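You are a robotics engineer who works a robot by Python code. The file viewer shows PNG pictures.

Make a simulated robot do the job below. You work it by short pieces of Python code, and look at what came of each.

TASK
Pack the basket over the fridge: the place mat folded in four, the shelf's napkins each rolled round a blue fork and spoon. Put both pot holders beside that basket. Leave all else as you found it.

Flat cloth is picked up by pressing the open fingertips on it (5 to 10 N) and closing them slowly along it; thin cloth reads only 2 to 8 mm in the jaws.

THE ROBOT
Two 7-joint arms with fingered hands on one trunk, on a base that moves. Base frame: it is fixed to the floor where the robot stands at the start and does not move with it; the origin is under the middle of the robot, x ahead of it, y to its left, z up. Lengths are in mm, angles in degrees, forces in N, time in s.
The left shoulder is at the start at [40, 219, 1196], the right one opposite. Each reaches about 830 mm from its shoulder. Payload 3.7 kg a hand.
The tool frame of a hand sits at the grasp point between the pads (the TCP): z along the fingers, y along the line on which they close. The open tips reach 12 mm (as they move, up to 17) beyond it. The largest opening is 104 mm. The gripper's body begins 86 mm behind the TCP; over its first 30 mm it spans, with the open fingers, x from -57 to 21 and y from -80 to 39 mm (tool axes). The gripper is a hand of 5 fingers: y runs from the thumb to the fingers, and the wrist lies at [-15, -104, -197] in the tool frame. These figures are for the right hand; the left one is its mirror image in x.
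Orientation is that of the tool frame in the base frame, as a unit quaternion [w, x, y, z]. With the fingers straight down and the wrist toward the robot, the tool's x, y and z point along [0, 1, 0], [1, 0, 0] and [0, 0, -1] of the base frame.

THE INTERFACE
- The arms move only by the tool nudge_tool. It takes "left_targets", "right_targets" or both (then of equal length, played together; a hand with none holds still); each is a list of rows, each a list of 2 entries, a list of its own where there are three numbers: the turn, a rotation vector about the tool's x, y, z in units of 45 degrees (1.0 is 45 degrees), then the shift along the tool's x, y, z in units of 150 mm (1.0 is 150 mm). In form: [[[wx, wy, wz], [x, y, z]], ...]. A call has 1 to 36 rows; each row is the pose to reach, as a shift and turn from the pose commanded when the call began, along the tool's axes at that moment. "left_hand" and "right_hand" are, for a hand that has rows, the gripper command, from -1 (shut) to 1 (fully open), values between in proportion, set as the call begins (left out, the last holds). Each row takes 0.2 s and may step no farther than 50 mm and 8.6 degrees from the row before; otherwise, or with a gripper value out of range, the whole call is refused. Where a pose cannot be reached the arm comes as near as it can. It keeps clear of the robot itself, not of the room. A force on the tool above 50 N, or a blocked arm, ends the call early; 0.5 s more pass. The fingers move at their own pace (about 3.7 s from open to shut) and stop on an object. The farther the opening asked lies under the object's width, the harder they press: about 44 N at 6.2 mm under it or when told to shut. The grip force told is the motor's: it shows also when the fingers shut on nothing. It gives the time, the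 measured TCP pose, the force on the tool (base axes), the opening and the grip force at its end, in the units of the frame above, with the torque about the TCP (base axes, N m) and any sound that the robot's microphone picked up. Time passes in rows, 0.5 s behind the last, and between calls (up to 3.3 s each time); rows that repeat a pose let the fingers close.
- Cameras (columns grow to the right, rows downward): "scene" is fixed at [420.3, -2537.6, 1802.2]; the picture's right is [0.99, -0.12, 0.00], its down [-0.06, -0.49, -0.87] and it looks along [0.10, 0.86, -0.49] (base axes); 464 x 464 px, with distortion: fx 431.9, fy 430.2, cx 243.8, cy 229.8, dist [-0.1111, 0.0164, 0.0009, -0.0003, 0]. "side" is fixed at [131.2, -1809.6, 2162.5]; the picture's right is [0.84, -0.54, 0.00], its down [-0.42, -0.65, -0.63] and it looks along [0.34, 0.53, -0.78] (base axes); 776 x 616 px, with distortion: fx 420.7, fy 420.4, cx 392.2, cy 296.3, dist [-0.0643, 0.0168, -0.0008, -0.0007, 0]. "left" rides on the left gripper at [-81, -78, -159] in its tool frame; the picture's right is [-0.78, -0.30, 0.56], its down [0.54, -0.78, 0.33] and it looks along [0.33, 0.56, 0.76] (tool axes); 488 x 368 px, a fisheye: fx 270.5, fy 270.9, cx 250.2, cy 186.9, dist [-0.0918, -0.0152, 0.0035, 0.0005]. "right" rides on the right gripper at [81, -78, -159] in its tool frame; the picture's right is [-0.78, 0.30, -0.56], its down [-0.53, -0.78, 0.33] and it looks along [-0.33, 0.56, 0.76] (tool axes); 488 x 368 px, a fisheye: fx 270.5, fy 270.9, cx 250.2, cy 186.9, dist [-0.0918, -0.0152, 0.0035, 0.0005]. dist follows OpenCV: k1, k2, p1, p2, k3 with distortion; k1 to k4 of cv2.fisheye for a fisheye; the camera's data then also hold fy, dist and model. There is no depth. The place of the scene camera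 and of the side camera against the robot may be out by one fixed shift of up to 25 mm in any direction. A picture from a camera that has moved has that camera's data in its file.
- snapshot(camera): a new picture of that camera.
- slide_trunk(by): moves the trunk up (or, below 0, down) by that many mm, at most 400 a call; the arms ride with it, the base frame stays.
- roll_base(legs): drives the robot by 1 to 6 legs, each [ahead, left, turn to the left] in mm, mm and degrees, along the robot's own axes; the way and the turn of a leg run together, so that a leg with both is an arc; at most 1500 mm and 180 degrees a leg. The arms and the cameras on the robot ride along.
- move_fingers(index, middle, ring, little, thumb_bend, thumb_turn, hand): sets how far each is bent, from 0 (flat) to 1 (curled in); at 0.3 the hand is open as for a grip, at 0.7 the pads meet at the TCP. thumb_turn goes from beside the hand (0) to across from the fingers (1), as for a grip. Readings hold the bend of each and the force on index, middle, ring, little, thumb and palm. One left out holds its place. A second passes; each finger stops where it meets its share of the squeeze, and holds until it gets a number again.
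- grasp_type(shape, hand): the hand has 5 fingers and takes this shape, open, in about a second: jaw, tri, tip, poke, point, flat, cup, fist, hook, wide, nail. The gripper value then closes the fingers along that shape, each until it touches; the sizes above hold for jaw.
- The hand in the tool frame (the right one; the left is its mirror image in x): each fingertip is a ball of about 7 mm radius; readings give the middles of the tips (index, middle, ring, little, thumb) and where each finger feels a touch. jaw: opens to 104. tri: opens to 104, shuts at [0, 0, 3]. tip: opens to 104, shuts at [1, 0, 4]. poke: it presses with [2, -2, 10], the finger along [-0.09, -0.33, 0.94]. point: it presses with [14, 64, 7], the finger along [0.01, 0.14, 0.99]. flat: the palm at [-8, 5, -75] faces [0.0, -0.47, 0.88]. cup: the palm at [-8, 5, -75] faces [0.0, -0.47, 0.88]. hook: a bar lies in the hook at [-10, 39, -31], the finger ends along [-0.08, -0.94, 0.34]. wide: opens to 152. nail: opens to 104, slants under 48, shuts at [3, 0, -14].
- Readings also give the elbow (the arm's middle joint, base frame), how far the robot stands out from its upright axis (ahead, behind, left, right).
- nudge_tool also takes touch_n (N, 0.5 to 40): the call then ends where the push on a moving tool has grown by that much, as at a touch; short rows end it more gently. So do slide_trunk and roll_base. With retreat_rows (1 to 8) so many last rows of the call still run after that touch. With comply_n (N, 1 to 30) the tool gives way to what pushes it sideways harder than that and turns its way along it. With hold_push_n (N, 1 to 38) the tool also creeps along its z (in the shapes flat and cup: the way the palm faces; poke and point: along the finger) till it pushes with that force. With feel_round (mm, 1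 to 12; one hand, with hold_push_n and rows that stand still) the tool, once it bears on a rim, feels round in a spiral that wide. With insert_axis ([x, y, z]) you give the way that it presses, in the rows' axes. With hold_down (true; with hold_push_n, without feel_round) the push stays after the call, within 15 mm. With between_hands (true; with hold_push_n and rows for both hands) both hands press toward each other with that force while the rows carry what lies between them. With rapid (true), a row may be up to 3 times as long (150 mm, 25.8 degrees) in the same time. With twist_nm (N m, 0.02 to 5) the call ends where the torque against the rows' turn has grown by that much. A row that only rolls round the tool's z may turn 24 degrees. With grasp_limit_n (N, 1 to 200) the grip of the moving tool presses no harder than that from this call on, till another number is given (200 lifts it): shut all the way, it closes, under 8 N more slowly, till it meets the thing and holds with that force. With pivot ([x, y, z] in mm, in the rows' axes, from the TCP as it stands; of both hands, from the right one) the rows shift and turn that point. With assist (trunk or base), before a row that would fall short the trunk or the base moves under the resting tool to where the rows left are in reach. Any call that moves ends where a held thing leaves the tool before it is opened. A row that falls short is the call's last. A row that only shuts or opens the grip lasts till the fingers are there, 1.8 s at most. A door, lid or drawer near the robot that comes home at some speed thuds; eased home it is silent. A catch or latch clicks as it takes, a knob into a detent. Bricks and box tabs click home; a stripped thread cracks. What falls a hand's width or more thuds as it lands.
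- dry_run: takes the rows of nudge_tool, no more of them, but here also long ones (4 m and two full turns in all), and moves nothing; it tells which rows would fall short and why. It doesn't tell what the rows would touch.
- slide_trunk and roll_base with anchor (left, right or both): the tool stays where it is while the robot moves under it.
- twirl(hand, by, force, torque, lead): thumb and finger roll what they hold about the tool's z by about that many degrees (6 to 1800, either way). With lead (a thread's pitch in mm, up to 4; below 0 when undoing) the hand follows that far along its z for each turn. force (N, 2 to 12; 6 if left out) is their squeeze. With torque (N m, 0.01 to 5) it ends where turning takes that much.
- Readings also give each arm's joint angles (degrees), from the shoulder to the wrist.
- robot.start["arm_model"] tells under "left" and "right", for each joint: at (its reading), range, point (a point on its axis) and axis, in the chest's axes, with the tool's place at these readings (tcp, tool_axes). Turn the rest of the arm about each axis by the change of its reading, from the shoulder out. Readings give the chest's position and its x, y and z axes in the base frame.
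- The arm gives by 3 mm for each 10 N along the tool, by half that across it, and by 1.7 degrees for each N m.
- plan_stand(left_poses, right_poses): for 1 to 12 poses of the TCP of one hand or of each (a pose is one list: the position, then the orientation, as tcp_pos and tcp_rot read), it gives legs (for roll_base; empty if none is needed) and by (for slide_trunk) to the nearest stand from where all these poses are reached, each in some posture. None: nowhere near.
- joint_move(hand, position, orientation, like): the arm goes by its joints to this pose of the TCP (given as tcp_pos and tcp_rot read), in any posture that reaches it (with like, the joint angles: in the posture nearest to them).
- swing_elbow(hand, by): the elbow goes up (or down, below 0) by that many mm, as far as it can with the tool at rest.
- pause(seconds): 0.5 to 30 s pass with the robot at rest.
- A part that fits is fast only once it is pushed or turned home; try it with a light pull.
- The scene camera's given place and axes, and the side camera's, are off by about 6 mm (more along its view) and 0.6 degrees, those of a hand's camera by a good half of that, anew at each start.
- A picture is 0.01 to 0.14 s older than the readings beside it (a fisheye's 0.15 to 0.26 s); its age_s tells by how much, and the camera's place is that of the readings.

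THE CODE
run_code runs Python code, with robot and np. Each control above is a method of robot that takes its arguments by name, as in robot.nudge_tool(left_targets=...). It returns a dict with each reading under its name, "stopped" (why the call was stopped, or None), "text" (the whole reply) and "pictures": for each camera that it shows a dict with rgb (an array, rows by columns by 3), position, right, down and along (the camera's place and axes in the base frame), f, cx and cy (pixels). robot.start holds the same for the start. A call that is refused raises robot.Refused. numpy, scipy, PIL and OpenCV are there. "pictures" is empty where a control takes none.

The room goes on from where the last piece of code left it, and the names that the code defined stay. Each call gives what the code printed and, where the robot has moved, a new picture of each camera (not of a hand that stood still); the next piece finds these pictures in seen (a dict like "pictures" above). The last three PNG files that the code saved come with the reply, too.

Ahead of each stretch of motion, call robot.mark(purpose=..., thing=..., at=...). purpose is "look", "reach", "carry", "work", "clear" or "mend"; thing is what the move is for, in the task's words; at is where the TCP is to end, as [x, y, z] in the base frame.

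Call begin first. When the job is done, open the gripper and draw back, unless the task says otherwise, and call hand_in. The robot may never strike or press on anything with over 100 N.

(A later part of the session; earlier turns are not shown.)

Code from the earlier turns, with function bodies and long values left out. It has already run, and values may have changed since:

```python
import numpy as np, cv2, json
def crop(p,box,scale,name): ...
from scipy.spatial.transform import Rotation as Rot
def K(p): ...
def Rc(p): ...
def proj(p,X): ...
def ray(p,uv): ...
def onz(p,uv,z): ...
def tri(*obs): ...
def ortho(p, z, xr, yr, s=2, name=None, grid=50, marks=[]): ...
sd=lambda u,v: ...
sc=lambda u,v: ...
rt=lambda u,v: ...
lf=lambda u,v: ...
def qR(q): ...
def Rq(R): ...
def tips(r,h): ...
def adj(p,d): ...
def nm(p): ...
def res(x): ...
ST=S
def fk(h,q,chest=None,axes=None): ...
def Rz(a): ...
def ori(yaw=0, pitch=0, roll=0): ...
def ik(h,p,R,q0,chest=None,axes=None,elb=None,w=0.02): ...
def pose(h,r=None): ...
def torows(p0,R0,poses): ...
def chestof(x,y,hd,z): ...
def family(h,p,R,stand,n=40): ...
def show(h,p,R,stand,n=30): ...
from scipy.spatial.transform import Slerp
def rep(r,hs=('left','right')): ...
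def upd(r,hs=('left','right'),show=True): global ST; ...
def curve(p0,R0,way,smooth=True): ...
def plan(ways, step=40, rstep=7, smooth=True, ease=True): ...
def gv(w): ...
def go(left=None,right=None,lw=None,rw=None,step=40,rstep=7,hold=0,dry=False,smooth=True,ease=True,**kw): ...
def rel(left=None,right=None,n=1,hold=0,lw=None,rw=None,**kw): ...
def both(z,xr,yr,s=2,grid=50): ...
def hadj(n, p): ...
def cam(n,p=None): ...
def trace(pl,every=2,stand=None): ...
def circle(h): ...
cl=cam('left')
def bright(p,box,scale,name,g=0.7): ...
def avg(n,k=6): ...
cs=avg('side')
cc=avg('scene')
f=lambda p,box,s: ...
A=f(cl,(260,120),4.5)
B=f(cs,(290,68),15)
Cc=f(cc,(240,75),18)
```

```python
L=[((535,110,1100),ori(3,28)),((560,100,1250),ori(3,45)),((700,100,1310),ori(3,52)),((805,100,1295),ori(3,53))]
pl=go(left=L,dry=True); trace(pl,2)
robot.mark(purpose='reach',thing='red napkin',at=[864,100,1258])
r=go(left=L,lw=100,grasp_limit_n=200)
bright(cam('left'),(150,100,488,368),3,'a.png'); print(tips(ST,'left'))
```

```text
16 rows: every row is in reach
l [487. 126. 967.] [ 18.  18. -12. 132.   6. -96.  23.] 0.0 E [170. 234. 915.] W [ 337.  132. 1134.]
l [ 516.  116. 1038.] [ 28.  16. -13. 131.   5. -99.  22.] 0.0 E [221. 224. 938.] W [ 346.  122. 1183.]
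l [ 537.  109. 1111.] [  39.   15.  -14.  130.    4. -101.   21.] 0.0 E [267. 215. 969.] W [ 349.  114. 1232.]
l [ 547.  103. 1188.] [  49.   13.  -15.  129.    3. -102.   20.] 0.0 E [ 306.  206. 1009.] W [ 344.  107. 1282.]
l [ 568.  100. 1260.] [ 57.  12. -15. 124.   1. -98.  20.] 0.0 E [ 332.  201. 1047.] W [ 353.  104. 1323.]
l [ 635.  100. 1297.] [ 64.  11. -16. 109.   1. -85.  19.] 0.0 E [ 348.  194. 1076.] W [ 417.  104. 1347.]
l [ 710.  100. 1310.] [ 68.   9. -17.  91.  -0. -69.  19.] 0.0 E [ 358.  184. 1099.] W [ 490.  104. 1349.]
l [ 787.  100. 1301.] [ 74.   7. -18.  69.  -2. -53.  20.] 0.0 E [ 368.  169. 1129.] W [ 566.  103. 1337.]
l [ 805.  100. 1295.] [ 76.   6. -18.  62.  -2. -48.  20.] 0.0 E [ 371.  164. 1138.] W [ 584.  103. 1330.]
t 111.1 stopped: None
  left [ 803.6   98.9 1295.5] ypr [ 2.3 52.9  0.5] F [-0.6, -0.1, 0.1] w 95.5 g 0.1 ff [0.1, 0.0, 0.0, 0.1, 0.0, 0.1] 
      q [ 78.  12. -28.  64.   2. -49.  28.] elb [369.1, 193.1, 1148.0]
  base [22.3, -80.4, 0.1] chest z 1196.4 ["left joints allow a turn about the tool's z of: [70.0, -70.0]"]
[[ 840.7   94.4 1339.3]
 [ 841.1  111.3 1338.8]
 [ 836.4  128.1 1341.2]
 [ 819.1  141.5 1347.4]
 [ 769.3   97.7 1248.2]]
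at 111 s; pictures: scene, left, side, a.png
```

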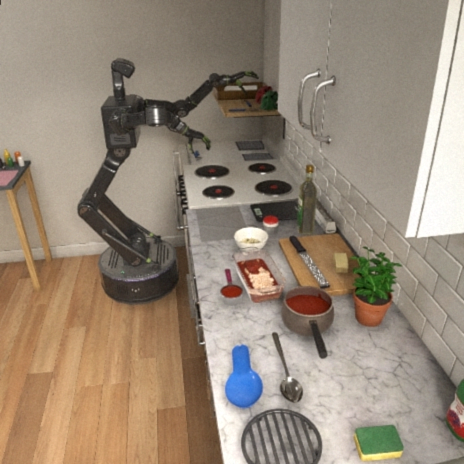

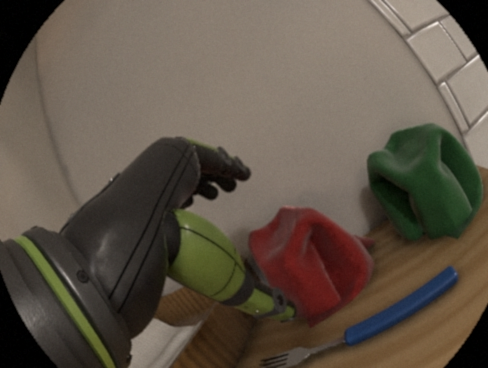

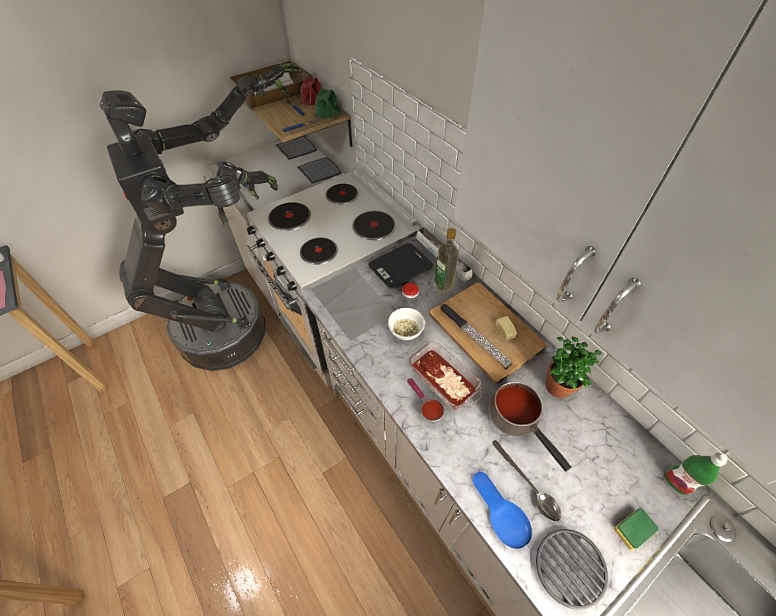

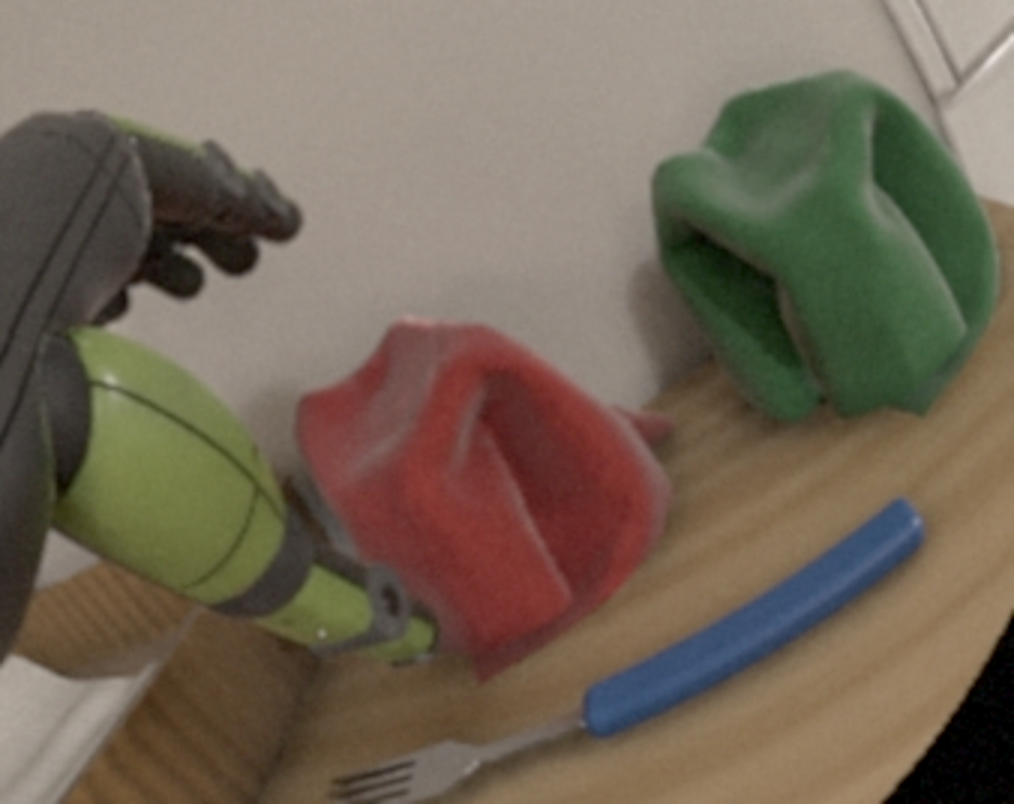

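```python
r=go(left=[((866,98,1260),ori(2,52))],step=20)
r=rel(left=(0,0,0),hold=6,lw=0)
bright(cam('left'),(150,100,488,368),3,'a.png');bright(cam('side'),(250,50,360,140),9,'b.png')
```

```text
t 113.3 stopped: None
  left [ 866.    98.8 1259.7] ypr [ 2.3 52.5 -0.2] F [-0.3, 0.0, -0.3] w 95.5 g 0.0 ff [0.0, 0.0, 0.0, 0.0, 0.0, 0.1] 
      q [ 84.   5. -28.  37.   1. -31.  28.] elb [377.2, 159.0, 1184.0]
  base [22.3, -80.4, 0.1] chest z 1196.4 ["left joints allow a turn about the tool's z of: [10.0, -30.0]"]
t 118.0 stopped: None
  left [ 866.2   98.3 1260.1] ypr [ 2.3 52.5 -0.2] F [-0.3, 0.1, 0.1] w 0.0 g 2.9 ff [0.0, 0.0, 0.0, 0.0, 0.1, 0.1] 
      q [ 85.   5. -28.  37.   1. -31.  28.] elb [376.8, 158.0, 1185.0]
  base [22.3, -80.4, 0.1] chest z 1196.5 ["left joints allow a turn about the tool's z of: [10.0, -30.0]"]
at 118 s; pictures: scene, left, side, a.png, b.png
```

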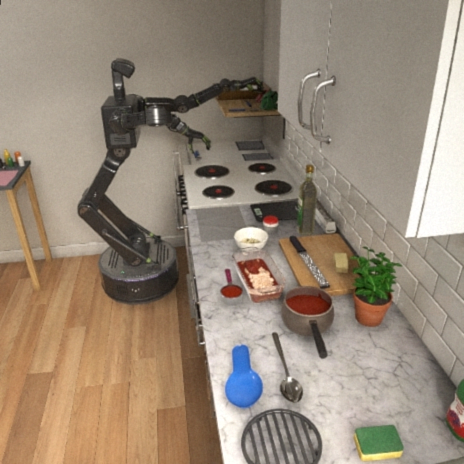

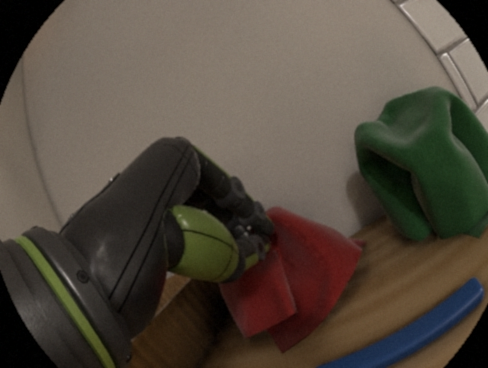

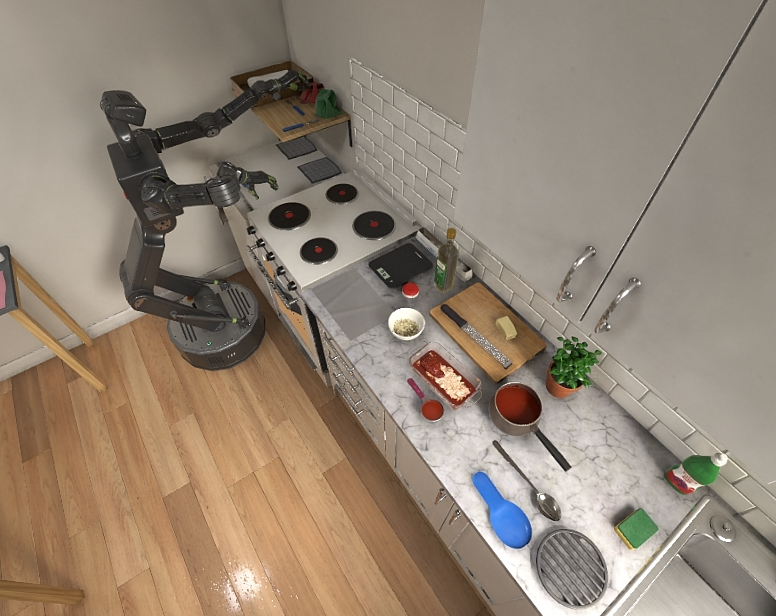

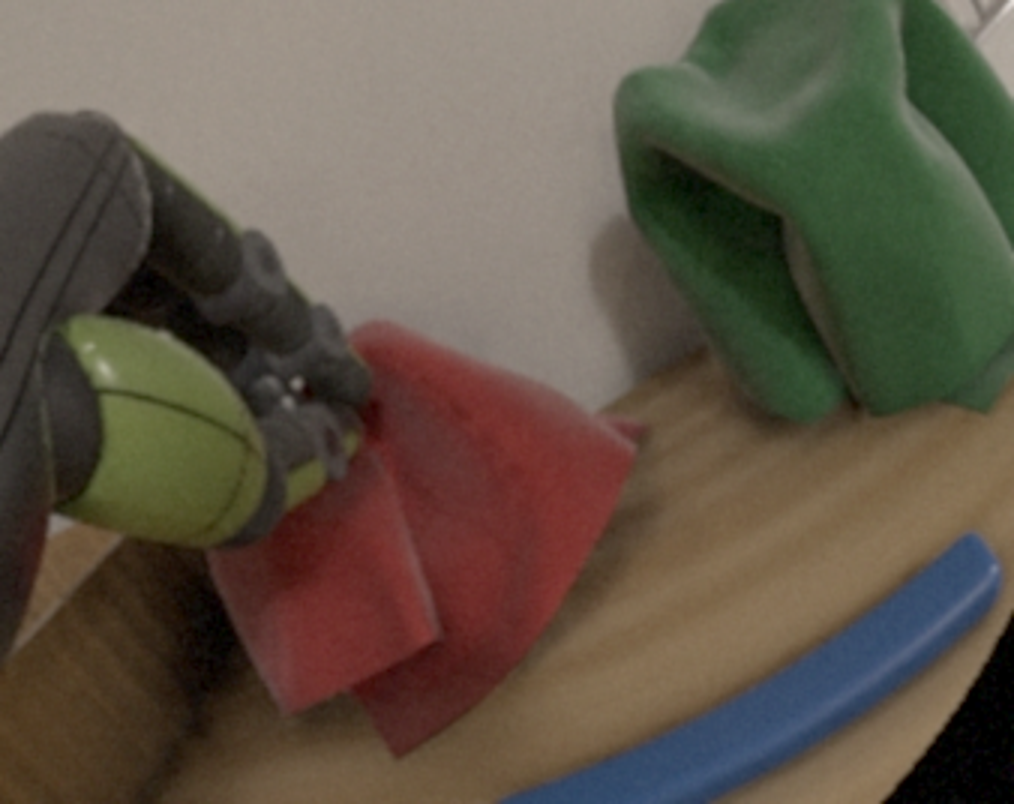

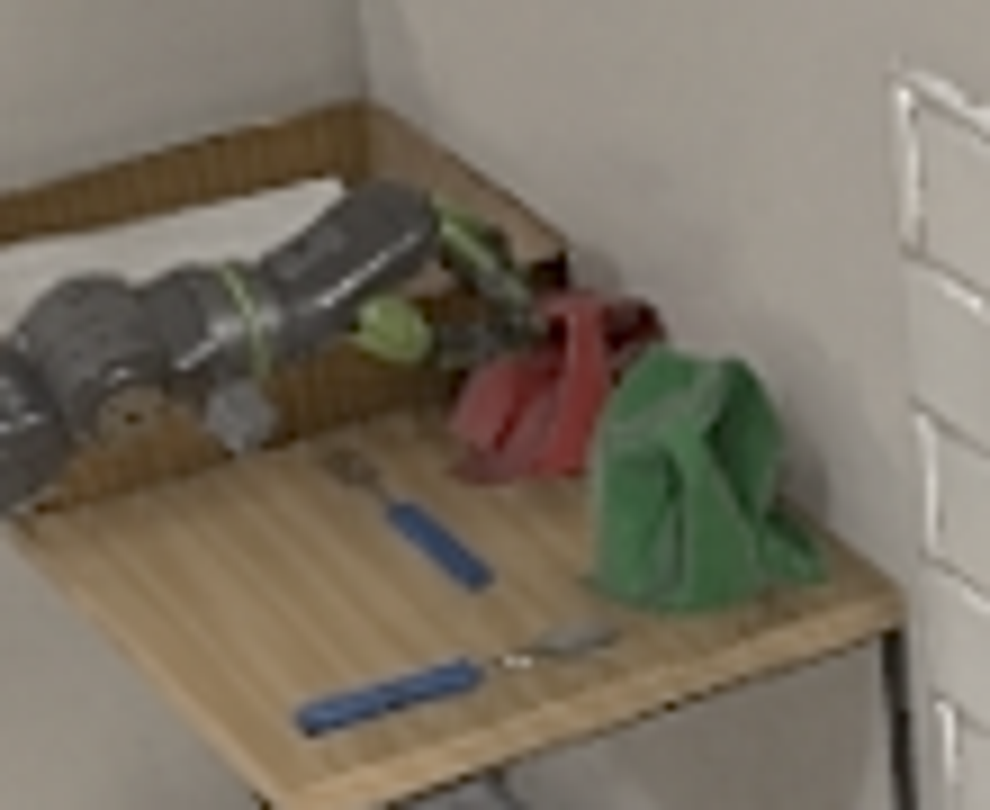

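```python
robot.mark(purpose='carry',thing='red napkin',at=[850,98,1292])
r=go(left=[((852,98,1292),ori(2,52))],step=12,ease=False)
bright(cam('left'),(150,100,488,368),3,'a.png');bright(cam('side'),(250,50,360,140),9,'b.png')
```

```text
t 119.0 stopped: None
  left [ 851.9   98.  1292. ] ypr [ 2.1 51.5  0.1] F [-0.3, 0.1, 0.4] w 0.0 g 3.4 ff [0.0, 0.0, 0.1, 0.1, 0.1, 0.0] 
      q [ 86.   6. -28.  41.   4. -37.  25.] elb [376.9, 162.8, 1195.0]
  base [22.3, -80.4, 0.1] chest z 1196.5 ["left joints allow a turn about the tool's z of: [20.0, -40.0]"]
at 119 s; pictures: scene, left, side, a.png, b.png
```

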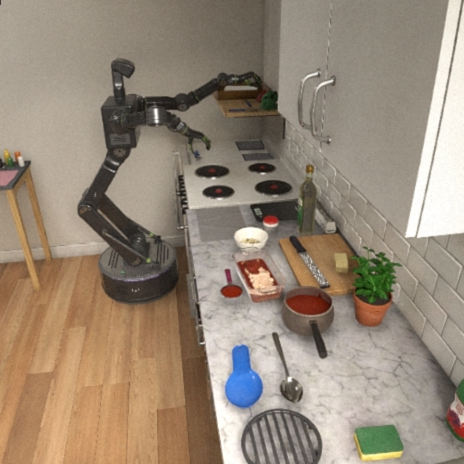

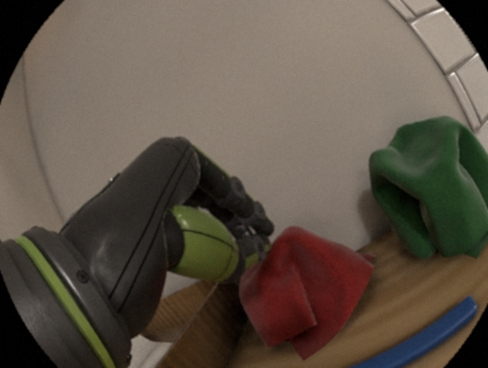

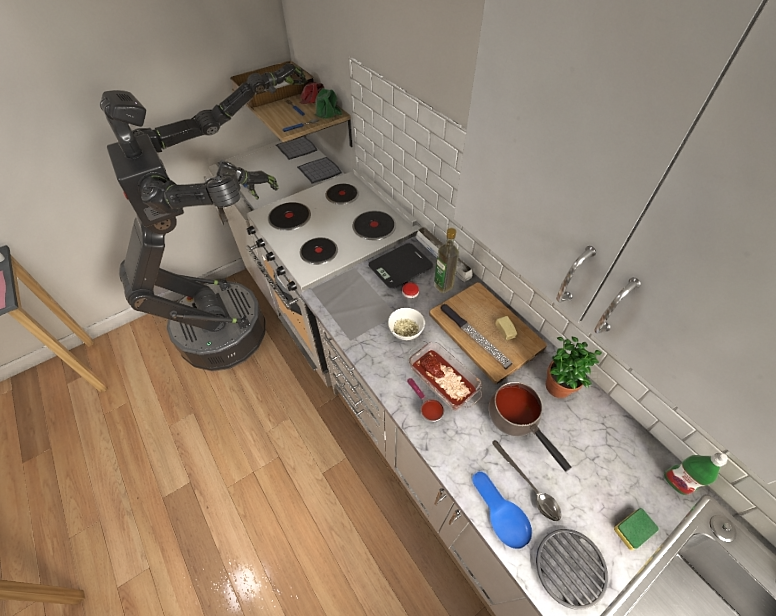

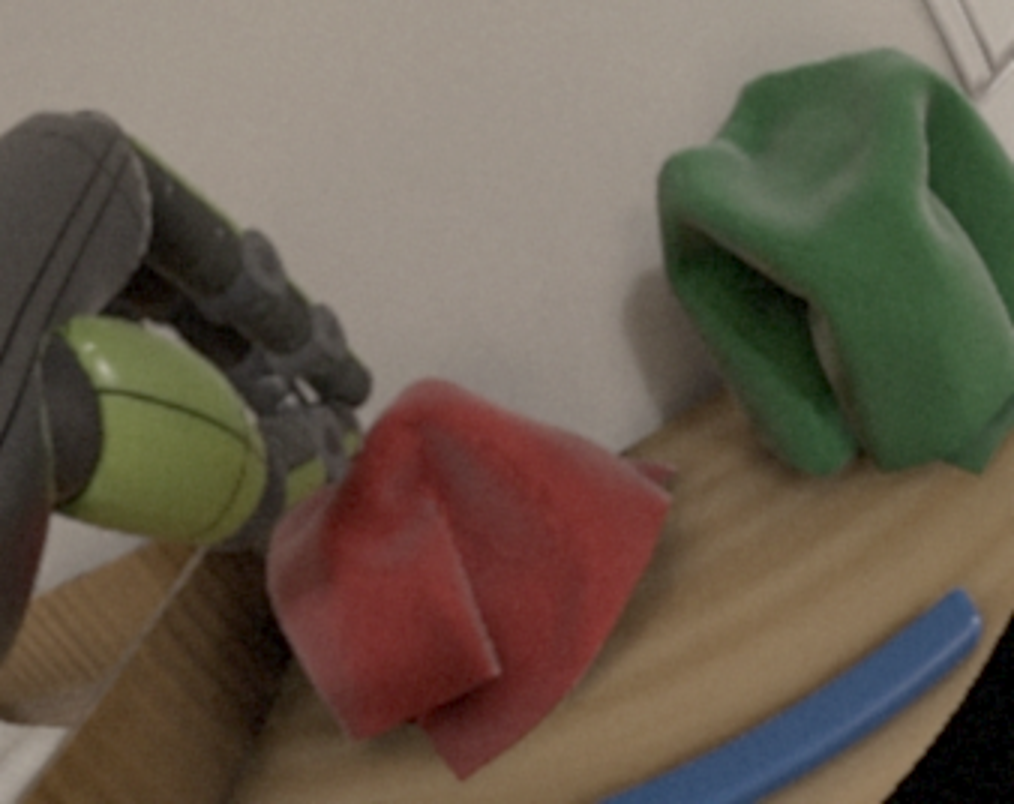

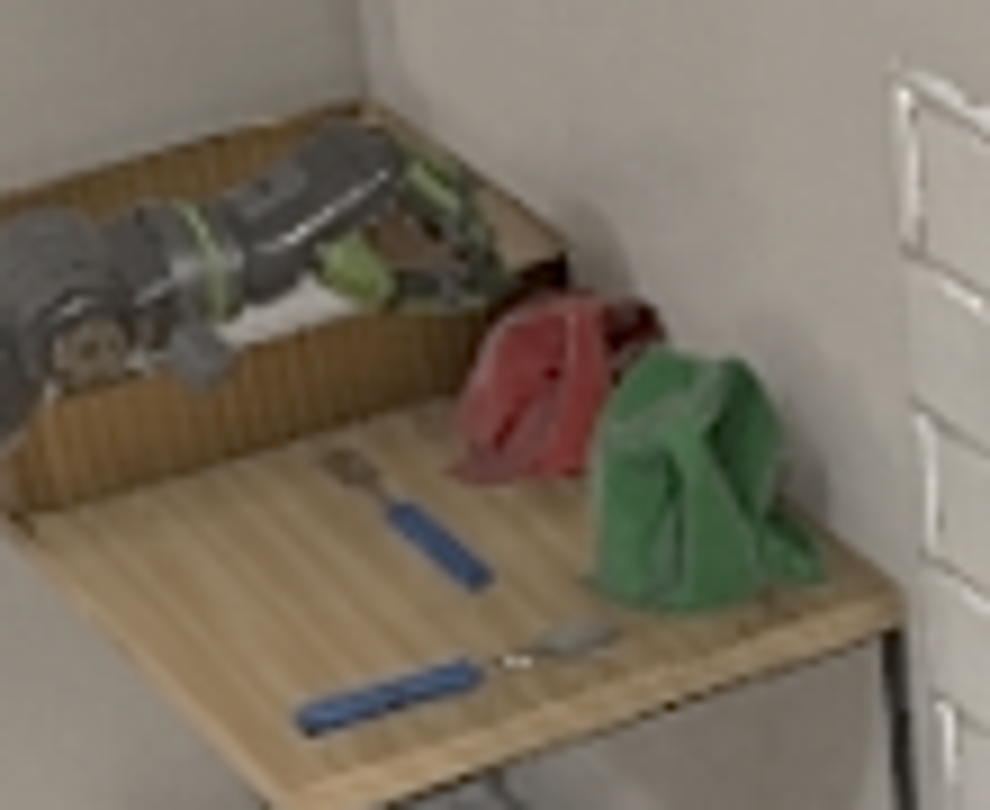

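```python
cl2=avg('left',3);cs2=avg('side');cc2=avg('scene')
A=f(cl2,(150,100),3);B=f(cs2,(250,50),9)
print('top',tri(A(432,382),B(565,295)),'shoulder',tri(A(275,545),B(490,335)),'tip',tri(A(462,778),B(447,470)),onz(*A(462,778),1194))
print('flute low R',tri(A(497,670),B(492,452)),'flute low L',tri(A(355,737),B(455,420)), 'notch',tri(A(430,495),B(552,375)))
bright(cc2,(240,70,290,120),18,'c.png')
```

```text
top (array([ 888.4,   81.8, 1274.3]), [2.1, 2.1]) shoulder (array([ 863.7,  136. , 1250.7]), [8.8, 8.8]) tip (array([ 819.1,  112.1, 1187.3]), [0.9, 0.9]) [ 811.4  106.7 1194. ]
flute low R (array([ 841.2,   95.3, 1201.3]), [2.2, 2.2]) flute low L (array([ 841.9,  148.1, 1195.6]), [0.1, 0.1]) notch (array([ 881.6,   96.9, 1237.7]), [7.0, 7.0])
at 119 s; pictures: c.png
```

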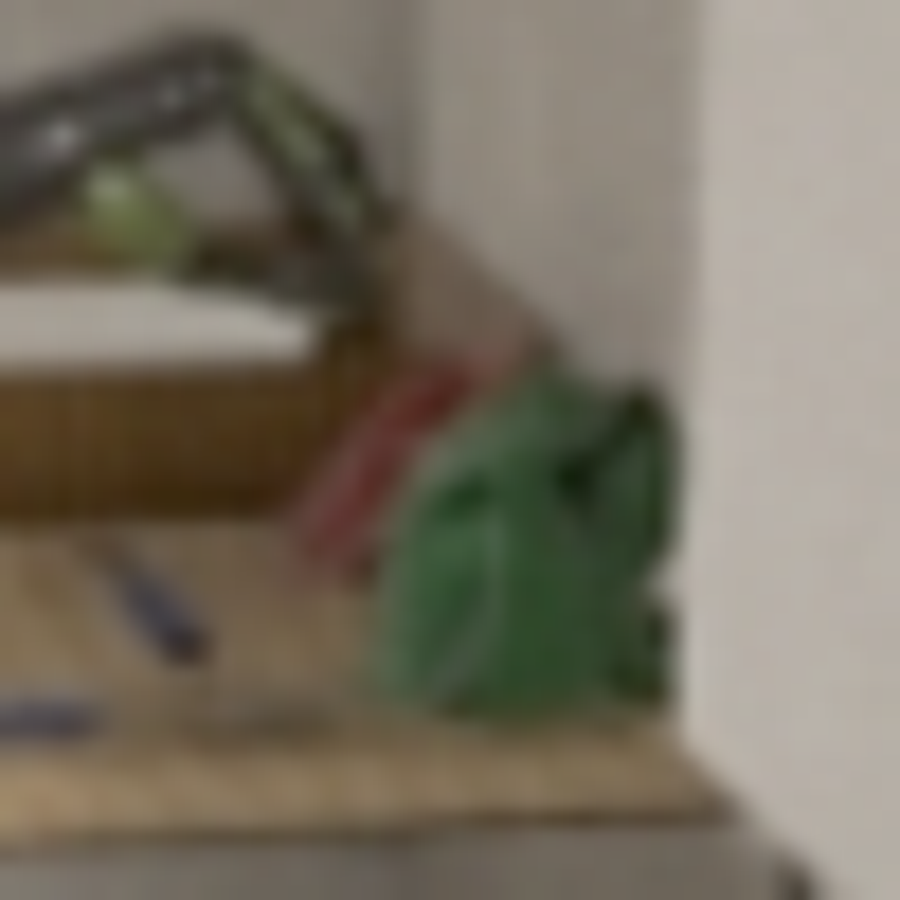

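```python
robot.mark(purpose='mend',thing='red napkin',at=[868,112,1224])
r=go(left=[((805,108,1295),ori(2,30))],lw=85)
r=upd(robot.roll_base(legs=[[48,0,0]]),('left',))
r=upd(robot.slide_trunk(by=30),('left',))
L=[((862,112,1270),ori(2,26)),((868,112,1228),ori(2,25))]
pl=go(left=L,dry=True,step=20); trace(pl)
```

```text
t 120.3 stopped: None
  left [ 805.1  107.8 1295.1] ypr [ 1.8 30.4 -0.1] F [-0.4, -0.1, 0.1] w 86.5 g 0.0 ff [0.0, 0.0, 0.1, 0.0, 0.0, 0.0] 
      q [ 96.   6. -26.  36.  17. -62.  13.] elb [373.0, 162.0, 1247.9]
  base [22.3, -80.4, 0.1] chest z 1196.5 ["left joints allow a turn about the tool's z of: [20.0, -30.0]"]
t 121.9 stopped: None
  left [ 855.7  108.4 1293.6] ypr [ 1.8 30.   0. ] F [-0.2, -0.4, 0.5] w 86.7 g 0.2 ff [0.1, 0.1, 0.0, 0.0, 0.0, 0.0] 
      q [ 96.   6. -26.  36.  17. -62.  13.] elb [421.0, 161.1, 1250.0]
  base [69.4, -79.5, -0.2] chest z 1196.4 []
t 122.9 stopped: None
  left [ 853.5  108.5 1323.7] ypr [ 1.9 30.  -0. ] F [-0.2, -0.1, 0.1] w 86.7 g 0.0 ff [0.0, 0.0, 0.0, 0.0, 0.0, 0.0] 
      q [ 96.   6. -26.  35.  18. -62.  13.] elb [421.0, 160.9, 1279.0]
  base [69.2, -79.5, -0.2] chest z 1224.5 []
6 rows: every row is in reach
l [ 855.  109. 1314.] [ 96.   5. -26.  33.  18. -61.  13.] 0.0 E [ 422.  158. 1278.] W [ 667.  118. 1435.]
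l [ 861.  112. 1276.] [ 94.   5. -26.  32.  18. -60.  12.] 0.0 E [ 424.  158. 1266.] W [ 679.  121. 1406.]
l [ 867.  112. 1238.] [ 90.   5. -27.  33.  18. -58.  13.] 0.0 E [ 426.  159. 1244.] W [ 688.  121. 1372.]
l [ 868.  112. 1228.] [ 89.   6. -27.  33.  18. -58.  13.] 0.0 E [ 426.  160. 1239.] W [ 690.  121. 1363.]
at 123 s; pictures: scene, right, left, side
```

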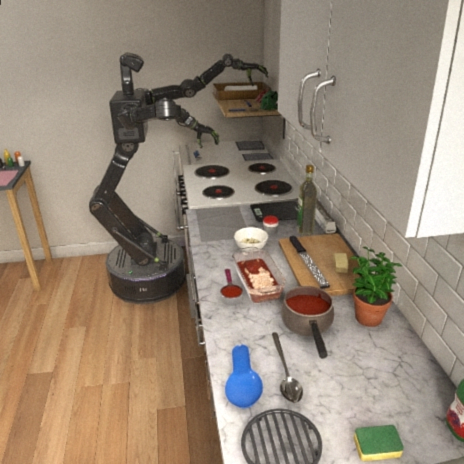

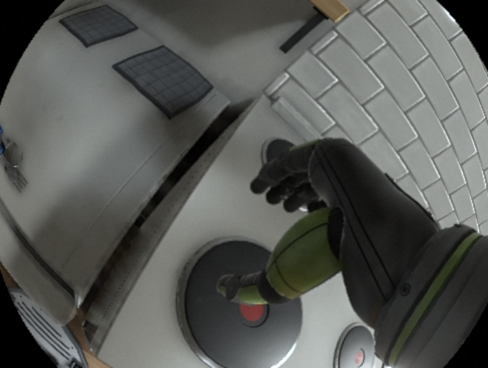

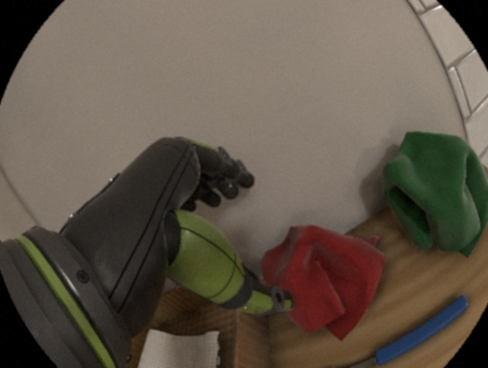

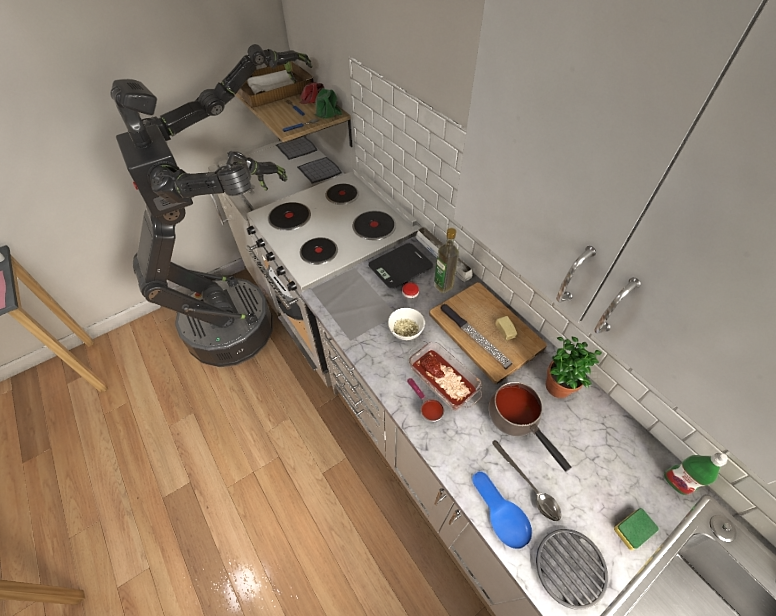

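```python
r=go(left=[((866,112,1275),ori(2,27)),((870,112,1228),ori(2,25))],step=20)
r=rel(left=(0,0,0),hold=7,lw=0)
if ST['left_grasp_force']>20:
    robot.mark(purpose='carry',thing='red napkin',at=[780,100,1430])
    r=go(left=[((850,108,1310),ori(2,35)),((780,100,1430),ori(2,48))],step=25)
bright(cam('left'),(150,100,488,368),3,'a.png');bright(cam('side'),(230,20,360,140),8,'b.png');bright(cam('scene'),(200,30,300,130),9,'c.png')
```

```text
t 124.8 stopped: None
  left [ 870.1  111.8 1228.9] ypr [ 1.6 25.1  0.2] F [-0.2, -0.3, 0.3] w 86.7 g 0.0 ff [0.0, 0.0, 0.0, 0.0, 0.1, 0.1] 
      q [ 89.   6. -26.  33.  17. -58.  13.] elb [425.0, 159.9, 1238.9]
  base [69.2, -79.5, -0.2] chest z 1224.5 ["left joints allow a turn about the tool's z of: [20.0, -30.0]"]
t 130.1 stopped: None
  left [ 870.2  112.  1228.7] ypr [ 1.6 25.1  0.2] F [-0.4, -0.3, 0.3] w 0.0 g 43.8 ff [0.1, 0.0, 0.1, 0.0, 0.0, 0.1] 
      q [ 89.   6. -26.  33.  17. -58.  13.] elb [425.0, 159.9, 1238.9]
  base [69.2, -79.5, -0.2] chest z 1224.5 ["left joints allow a turn about the tool's z of: [20.0, -30.0]"]
t 133.2 stopped: None
  left [ 780.1   99.8 1430. ] ypr [ 2.5 47.8 -0.3] F [-0.4, 0.1, -0.1] w 0.0 g 44.2 ff [0.0, 0.2, 0.0, 0.0, 0.0, 0.0] 
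      q [ 90.  12. -25.  70.  12. -71.  21.] elb [420.0, 196.0, 1243.9]
  base [69.2, -79.5, -0.2] chest z 1224.5 ["left joints allow a turn about the tool's z of: [70.0, -70.0]"]
at 134 s; pictures: scene, left, side, a.png, b.png, c.png
```

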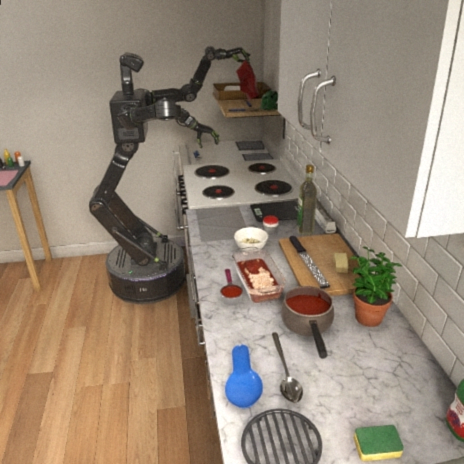

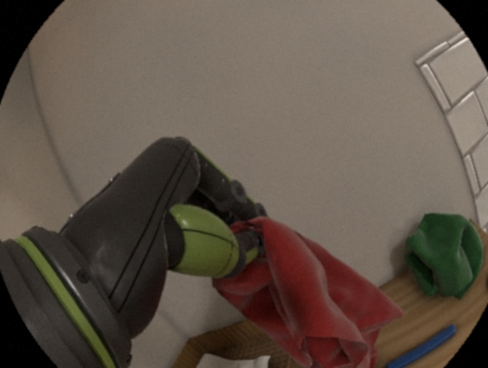

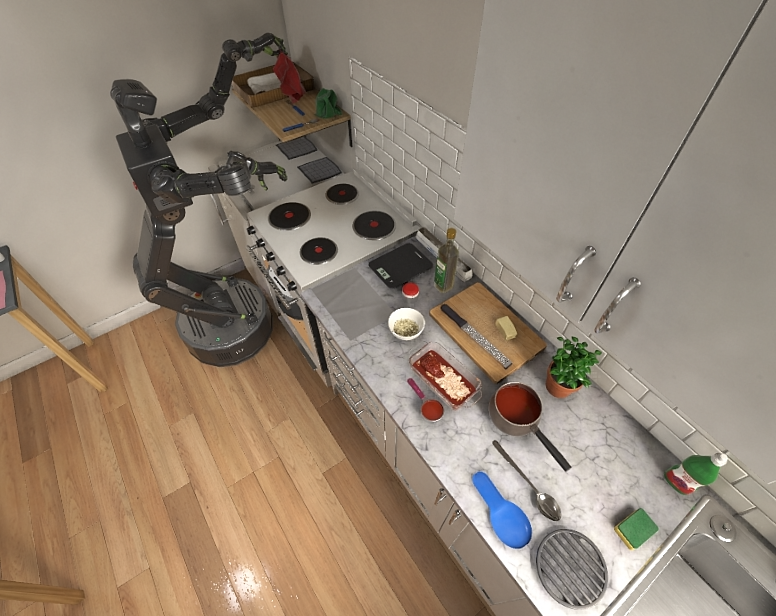

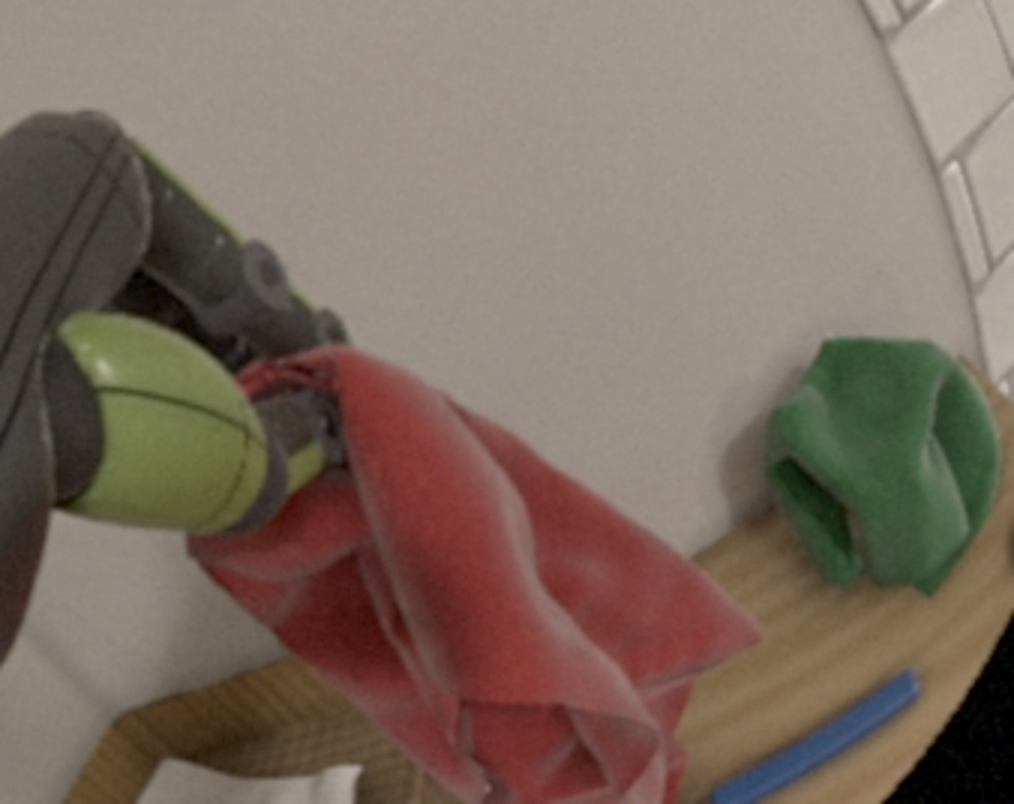

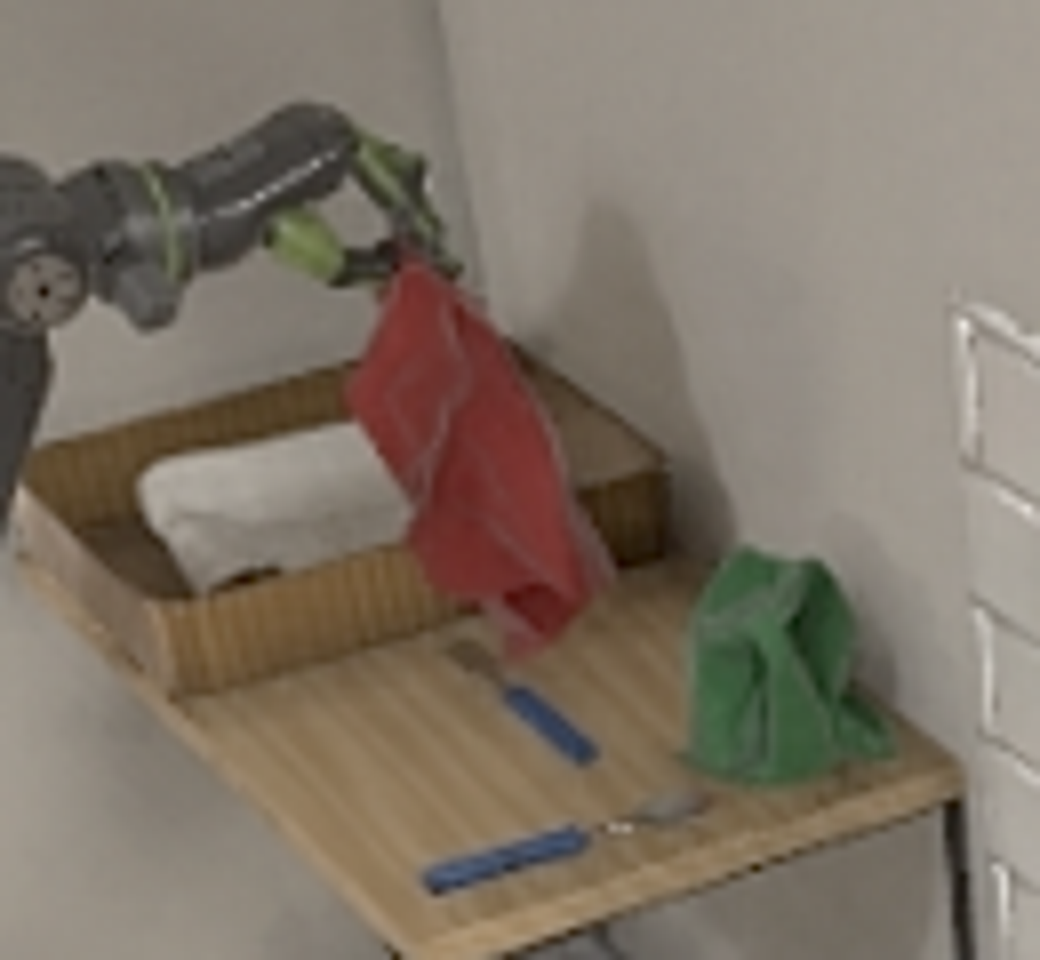

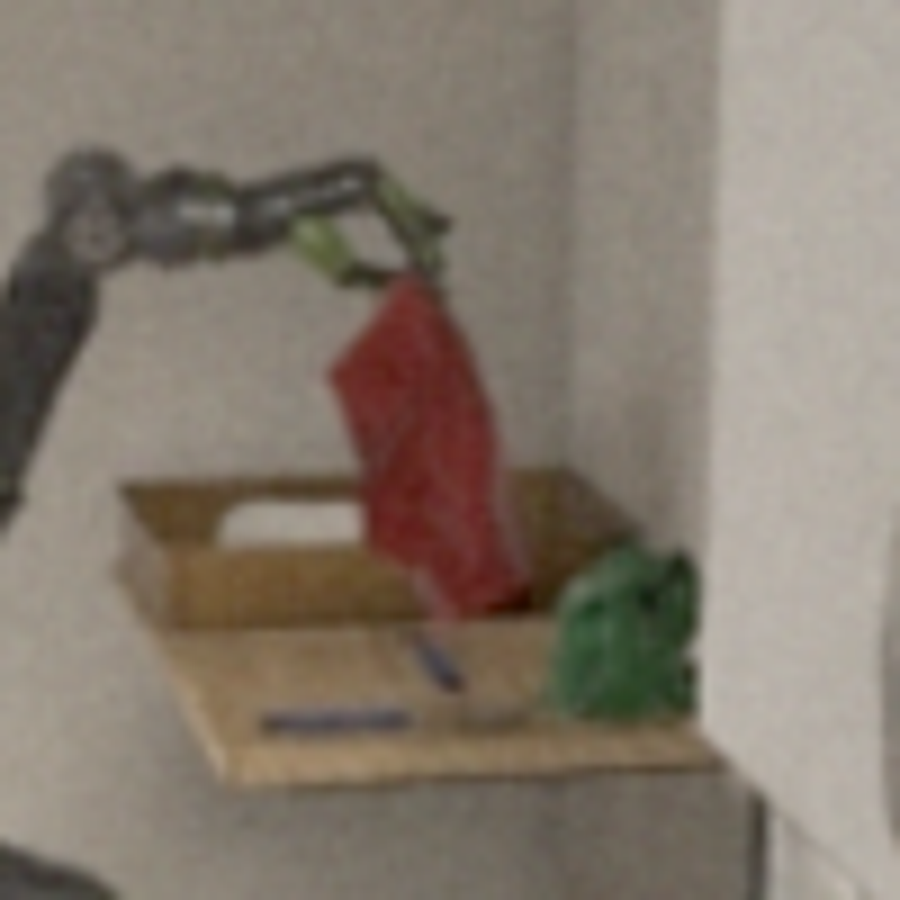

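```python
r=go(left=[((755,95,1470),ori(0,52))],step=25)
r=upd(robot.roll_base(legs=[[-95,0,0]]))
L=[((560,60,1485),ori(-10,55)),((470,30,1490),ori(-20,55))]
R=[((415,-215,1150),ori(25,30)),((400,-170,1270),ori(50,50))]
pl=go(left=L,right=R,dry=True); trace(pl,2)
```

```text
t 136.0 stopped: None
  left [ 754.7   95.6 1469.8] ypr [ 0.3 52.1 -0.2] F [-0.3, -0.3, -0.2] w 0.0 g 44.0 ff [0.0, 0.0, 0.1, 0.1, 0.0, 0.0] 
      q [ 92.  13. -24.  74.  13. -72.  20.] elb [418.9, 199.9, 1253.9]
  base [69.2, -79.5, -0.2] chest z 1224.5 ["left joints allow a turn about the tool's z of: [80.0, -80.0]"]
t 137.8 stopped: None
  left [ 656.7   95.5 1471.2] ypr [ 0.2 52.2 -0.1] F [0.2, -0.2, 0.2] w 0.0 g 43.9 ff [0.0, 0.0, 0.1, 0.0, 0.1, 0.1] 
      q [ 92.  13. -24.  74.  13. -72.  20.] elb [324.1, 200.0, 1254.0]
  right [ 417.9 -220.9 1040.3] ypr [10.1 10.2  0.2] F [-0.5, 0.2, -0.2] w 69.2 g 0.0 ff [0.1, 0.1, 0.1, 0.0, 0.0, 0.0] 
      q [ 117.   49. -122.  134. -137.   62.  -88.] elb [216.1, -528.1, 1315.0]
  base [-26.8, -84.1, -0.1] chest z 1224.6 []
10 rows: every row is in reach
l [ 643.   90. 1473.] [ 91.  13. -24.  77.  14. -74.  20.] 0.0 E [ 322.  201. 1251.] W [ 423.  110. 1511.]
l [ 592.   71. 1481.] [ 89.  14. -22.  89.  19. -80.  20.] 0.0 E [ 321.  209. 1242.] W [ 374.  111. 1513.]
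l [ 548.   56. 1486.] [ 89.  15. -20.  97.  23. -85.  21.] 0.0 E [ 320.  213. 1238.] W [ 334.  113. 1513.]
l [ 510.   43. 1489.] [ 89.  15. -18. 103.  27. -90.  22.] 0.0 E [ 320.  213. 1240.] W [ 300.  115. 1516.]
l [ 477.   32. 1490.] [ 90.  14. -16. 108.  31. -94.  23.] 0.0 E [ 321.  211. 1243.] W [ 273.  119. 1518.]
l [ 470.   30. 1490.] [ 90.  14. -15. 109.  32. -95.  23.] 0.0 E [ 321.  211. 1244.] W [ 267.  120. 1518.]
r [ 418. -221. 1055.] [ 118.   51. -122.  135. -138.   60.  -90.] 0.0 E [ 205. -536. 1316.] W [ 279. -267. 1224.]
r [ 417. -218. 1112.] [ 123.   59. -120.  140. -141.   54.  -96.] 0.0 E [ 166. -563. 1314.] W [ 259. -292. 1253.]
r [ 414. -213. 1165.] [ 127.   66. -118.  141. -142.   43. -103.] 0.0 E [ 131. -584. 1304.] W [ 250. -317. 1276.]
r [ 409. -199. 1214.] [ 131.   71. -117.  138. -138.   28. -111.] 0.0 E [ 110. -593. 1299.] W [ 256. -338. 1297.]
r [ 402. -176. 1259.] [ 132.   70. -116.  134. -136.   15. -114.] 0.0 E [ 108. -593. 1301.] W [ 267. -347. 1313.]
r [ 400. -170. 1270.] [ 132.   70. -115.  133. -137.   11. -113.] 0.0 E [ 111. -592. 1302.] W [ 271. -347. 1317.]
at 138 s; pictures: scene, right, left, side
```

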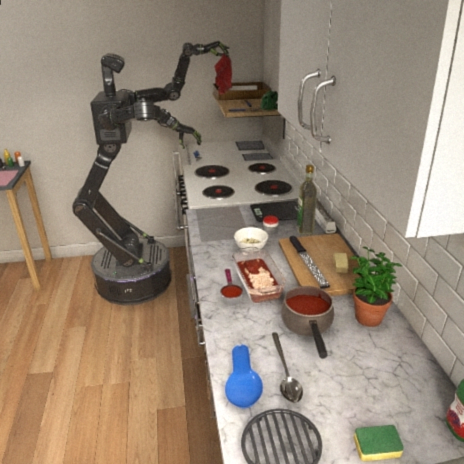

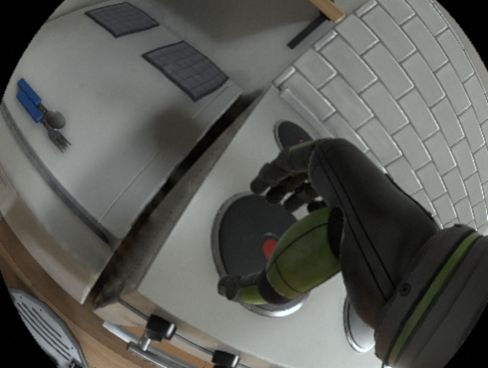

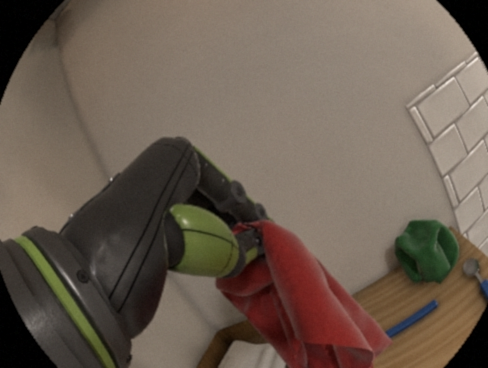

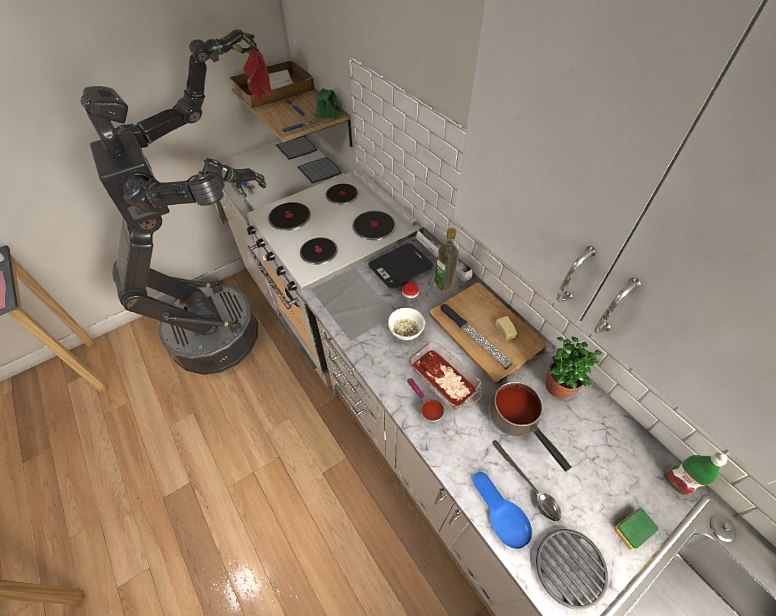

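```python
def shake(h,head,elev=0,spin=0):
    z=np.array([np.cos(np.radians(head))*np.cos(np.radians(elev)),np.sin(np.radians(head))*np.cos(np.radians(elev)),np.sin(np.radians(elev))])
    lft=np.array([-np.sin(np.radians(head)),np.cos(np.radians(head)),0])
    y=-lft if h=='right' else lft; x=np.cross(y,z)
    return np.c_[x,y,z]@Rz(spin)
print(shake('right',60).round(2))
st=(-26.8,-84.1,0,1224.6)
show('right',(400,-130,1270),shake('right',60),st,16)
pl=go(right=[((415,-200,1150),Slerp([0,1],Rot.from_matrix([pose('right')[1],shake('right',60)]))(0.5).as_matrix()),((400,-130,1270),shake('right',60))],dry=True); trace(pl,2)
```

```text
[[ 0.   0.9  0.5]
 [ 0.  -0.5  0.9]
 [ 1.   0.   0. ]]
right (400, -130, 1270) (-26.8, -84.1, 0, 1224.6) 0
15 rows: right hand would fall short: row 11, 12, 13, 14, 15 (row 11: joint 4 at its end (1 is at the shoulder); short by 10.0 mm and 3.0 degrees; the last pose is in reach with the trunk moved by -100.0 mm; with assist the robot looks for a place from which the rows are in reach)
right fingertips at the last pose, as now bent (base frame): [[440.0, -147.0, 1275.0], [440.0, -147.0, 1258.0], [438.0, -150.0, 1242.0], [433.0, -163.0, 1227.0], [366.0, -105.0, 1269.0]]
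r [ 418. -221. 1048.] [ 117.   51. -121.  134. -137.   60.  -87.] 0.0 E [ 206. -536. 1311.] W [ 284. -268. 1220.]
r [ 417. -217. 1078.] [ 117.   59. -118.  136. -137.   54.  -82.] 0.0 E [ 176. -562. 1298.] W [ 276. -294. 1234.]
r [ 417. -211. 1110.] [ 116.   64. -114.  138. -139.   49.  -73.] 0.0 E [ 153. -579. 1284.] W [ 268. -311. 1243.]
r [ 415. -202. 1142.] [ 113.   68. -110.  140. -143.   46.  -61.] 0.0 E [ 138. -588. 1272.] W [ 258. -321. 1247.]
r [ 413. -191. 1175.] [ 110.   70. -105.  142. -150.   45.  -45.] 0.4 E [ 134. -591. 1263.] W [ 247. -320. 1249.]
r [ 410. -173. 1209.] [ 107.   68. -100.  142. -157.   45.  -29.] 10.3 E [ 145. -587. 1261.] W [ 247. -312. 1254.]
r [ 404. -150. 1243.] [  96.   63.  -88.  142. -162.   51.  -17.] 20.7 E [ 174. -573. 1244.] W [ 246. -289. 1260.]
r [ 400. -130. 1270.] [  64.   47.  -51.  142. -162.   66.  -29.] 26.6 E [ 221. -522. 1136.] W [ 242. -259. 1264.]
at 141 s; pictures: scene, side
```

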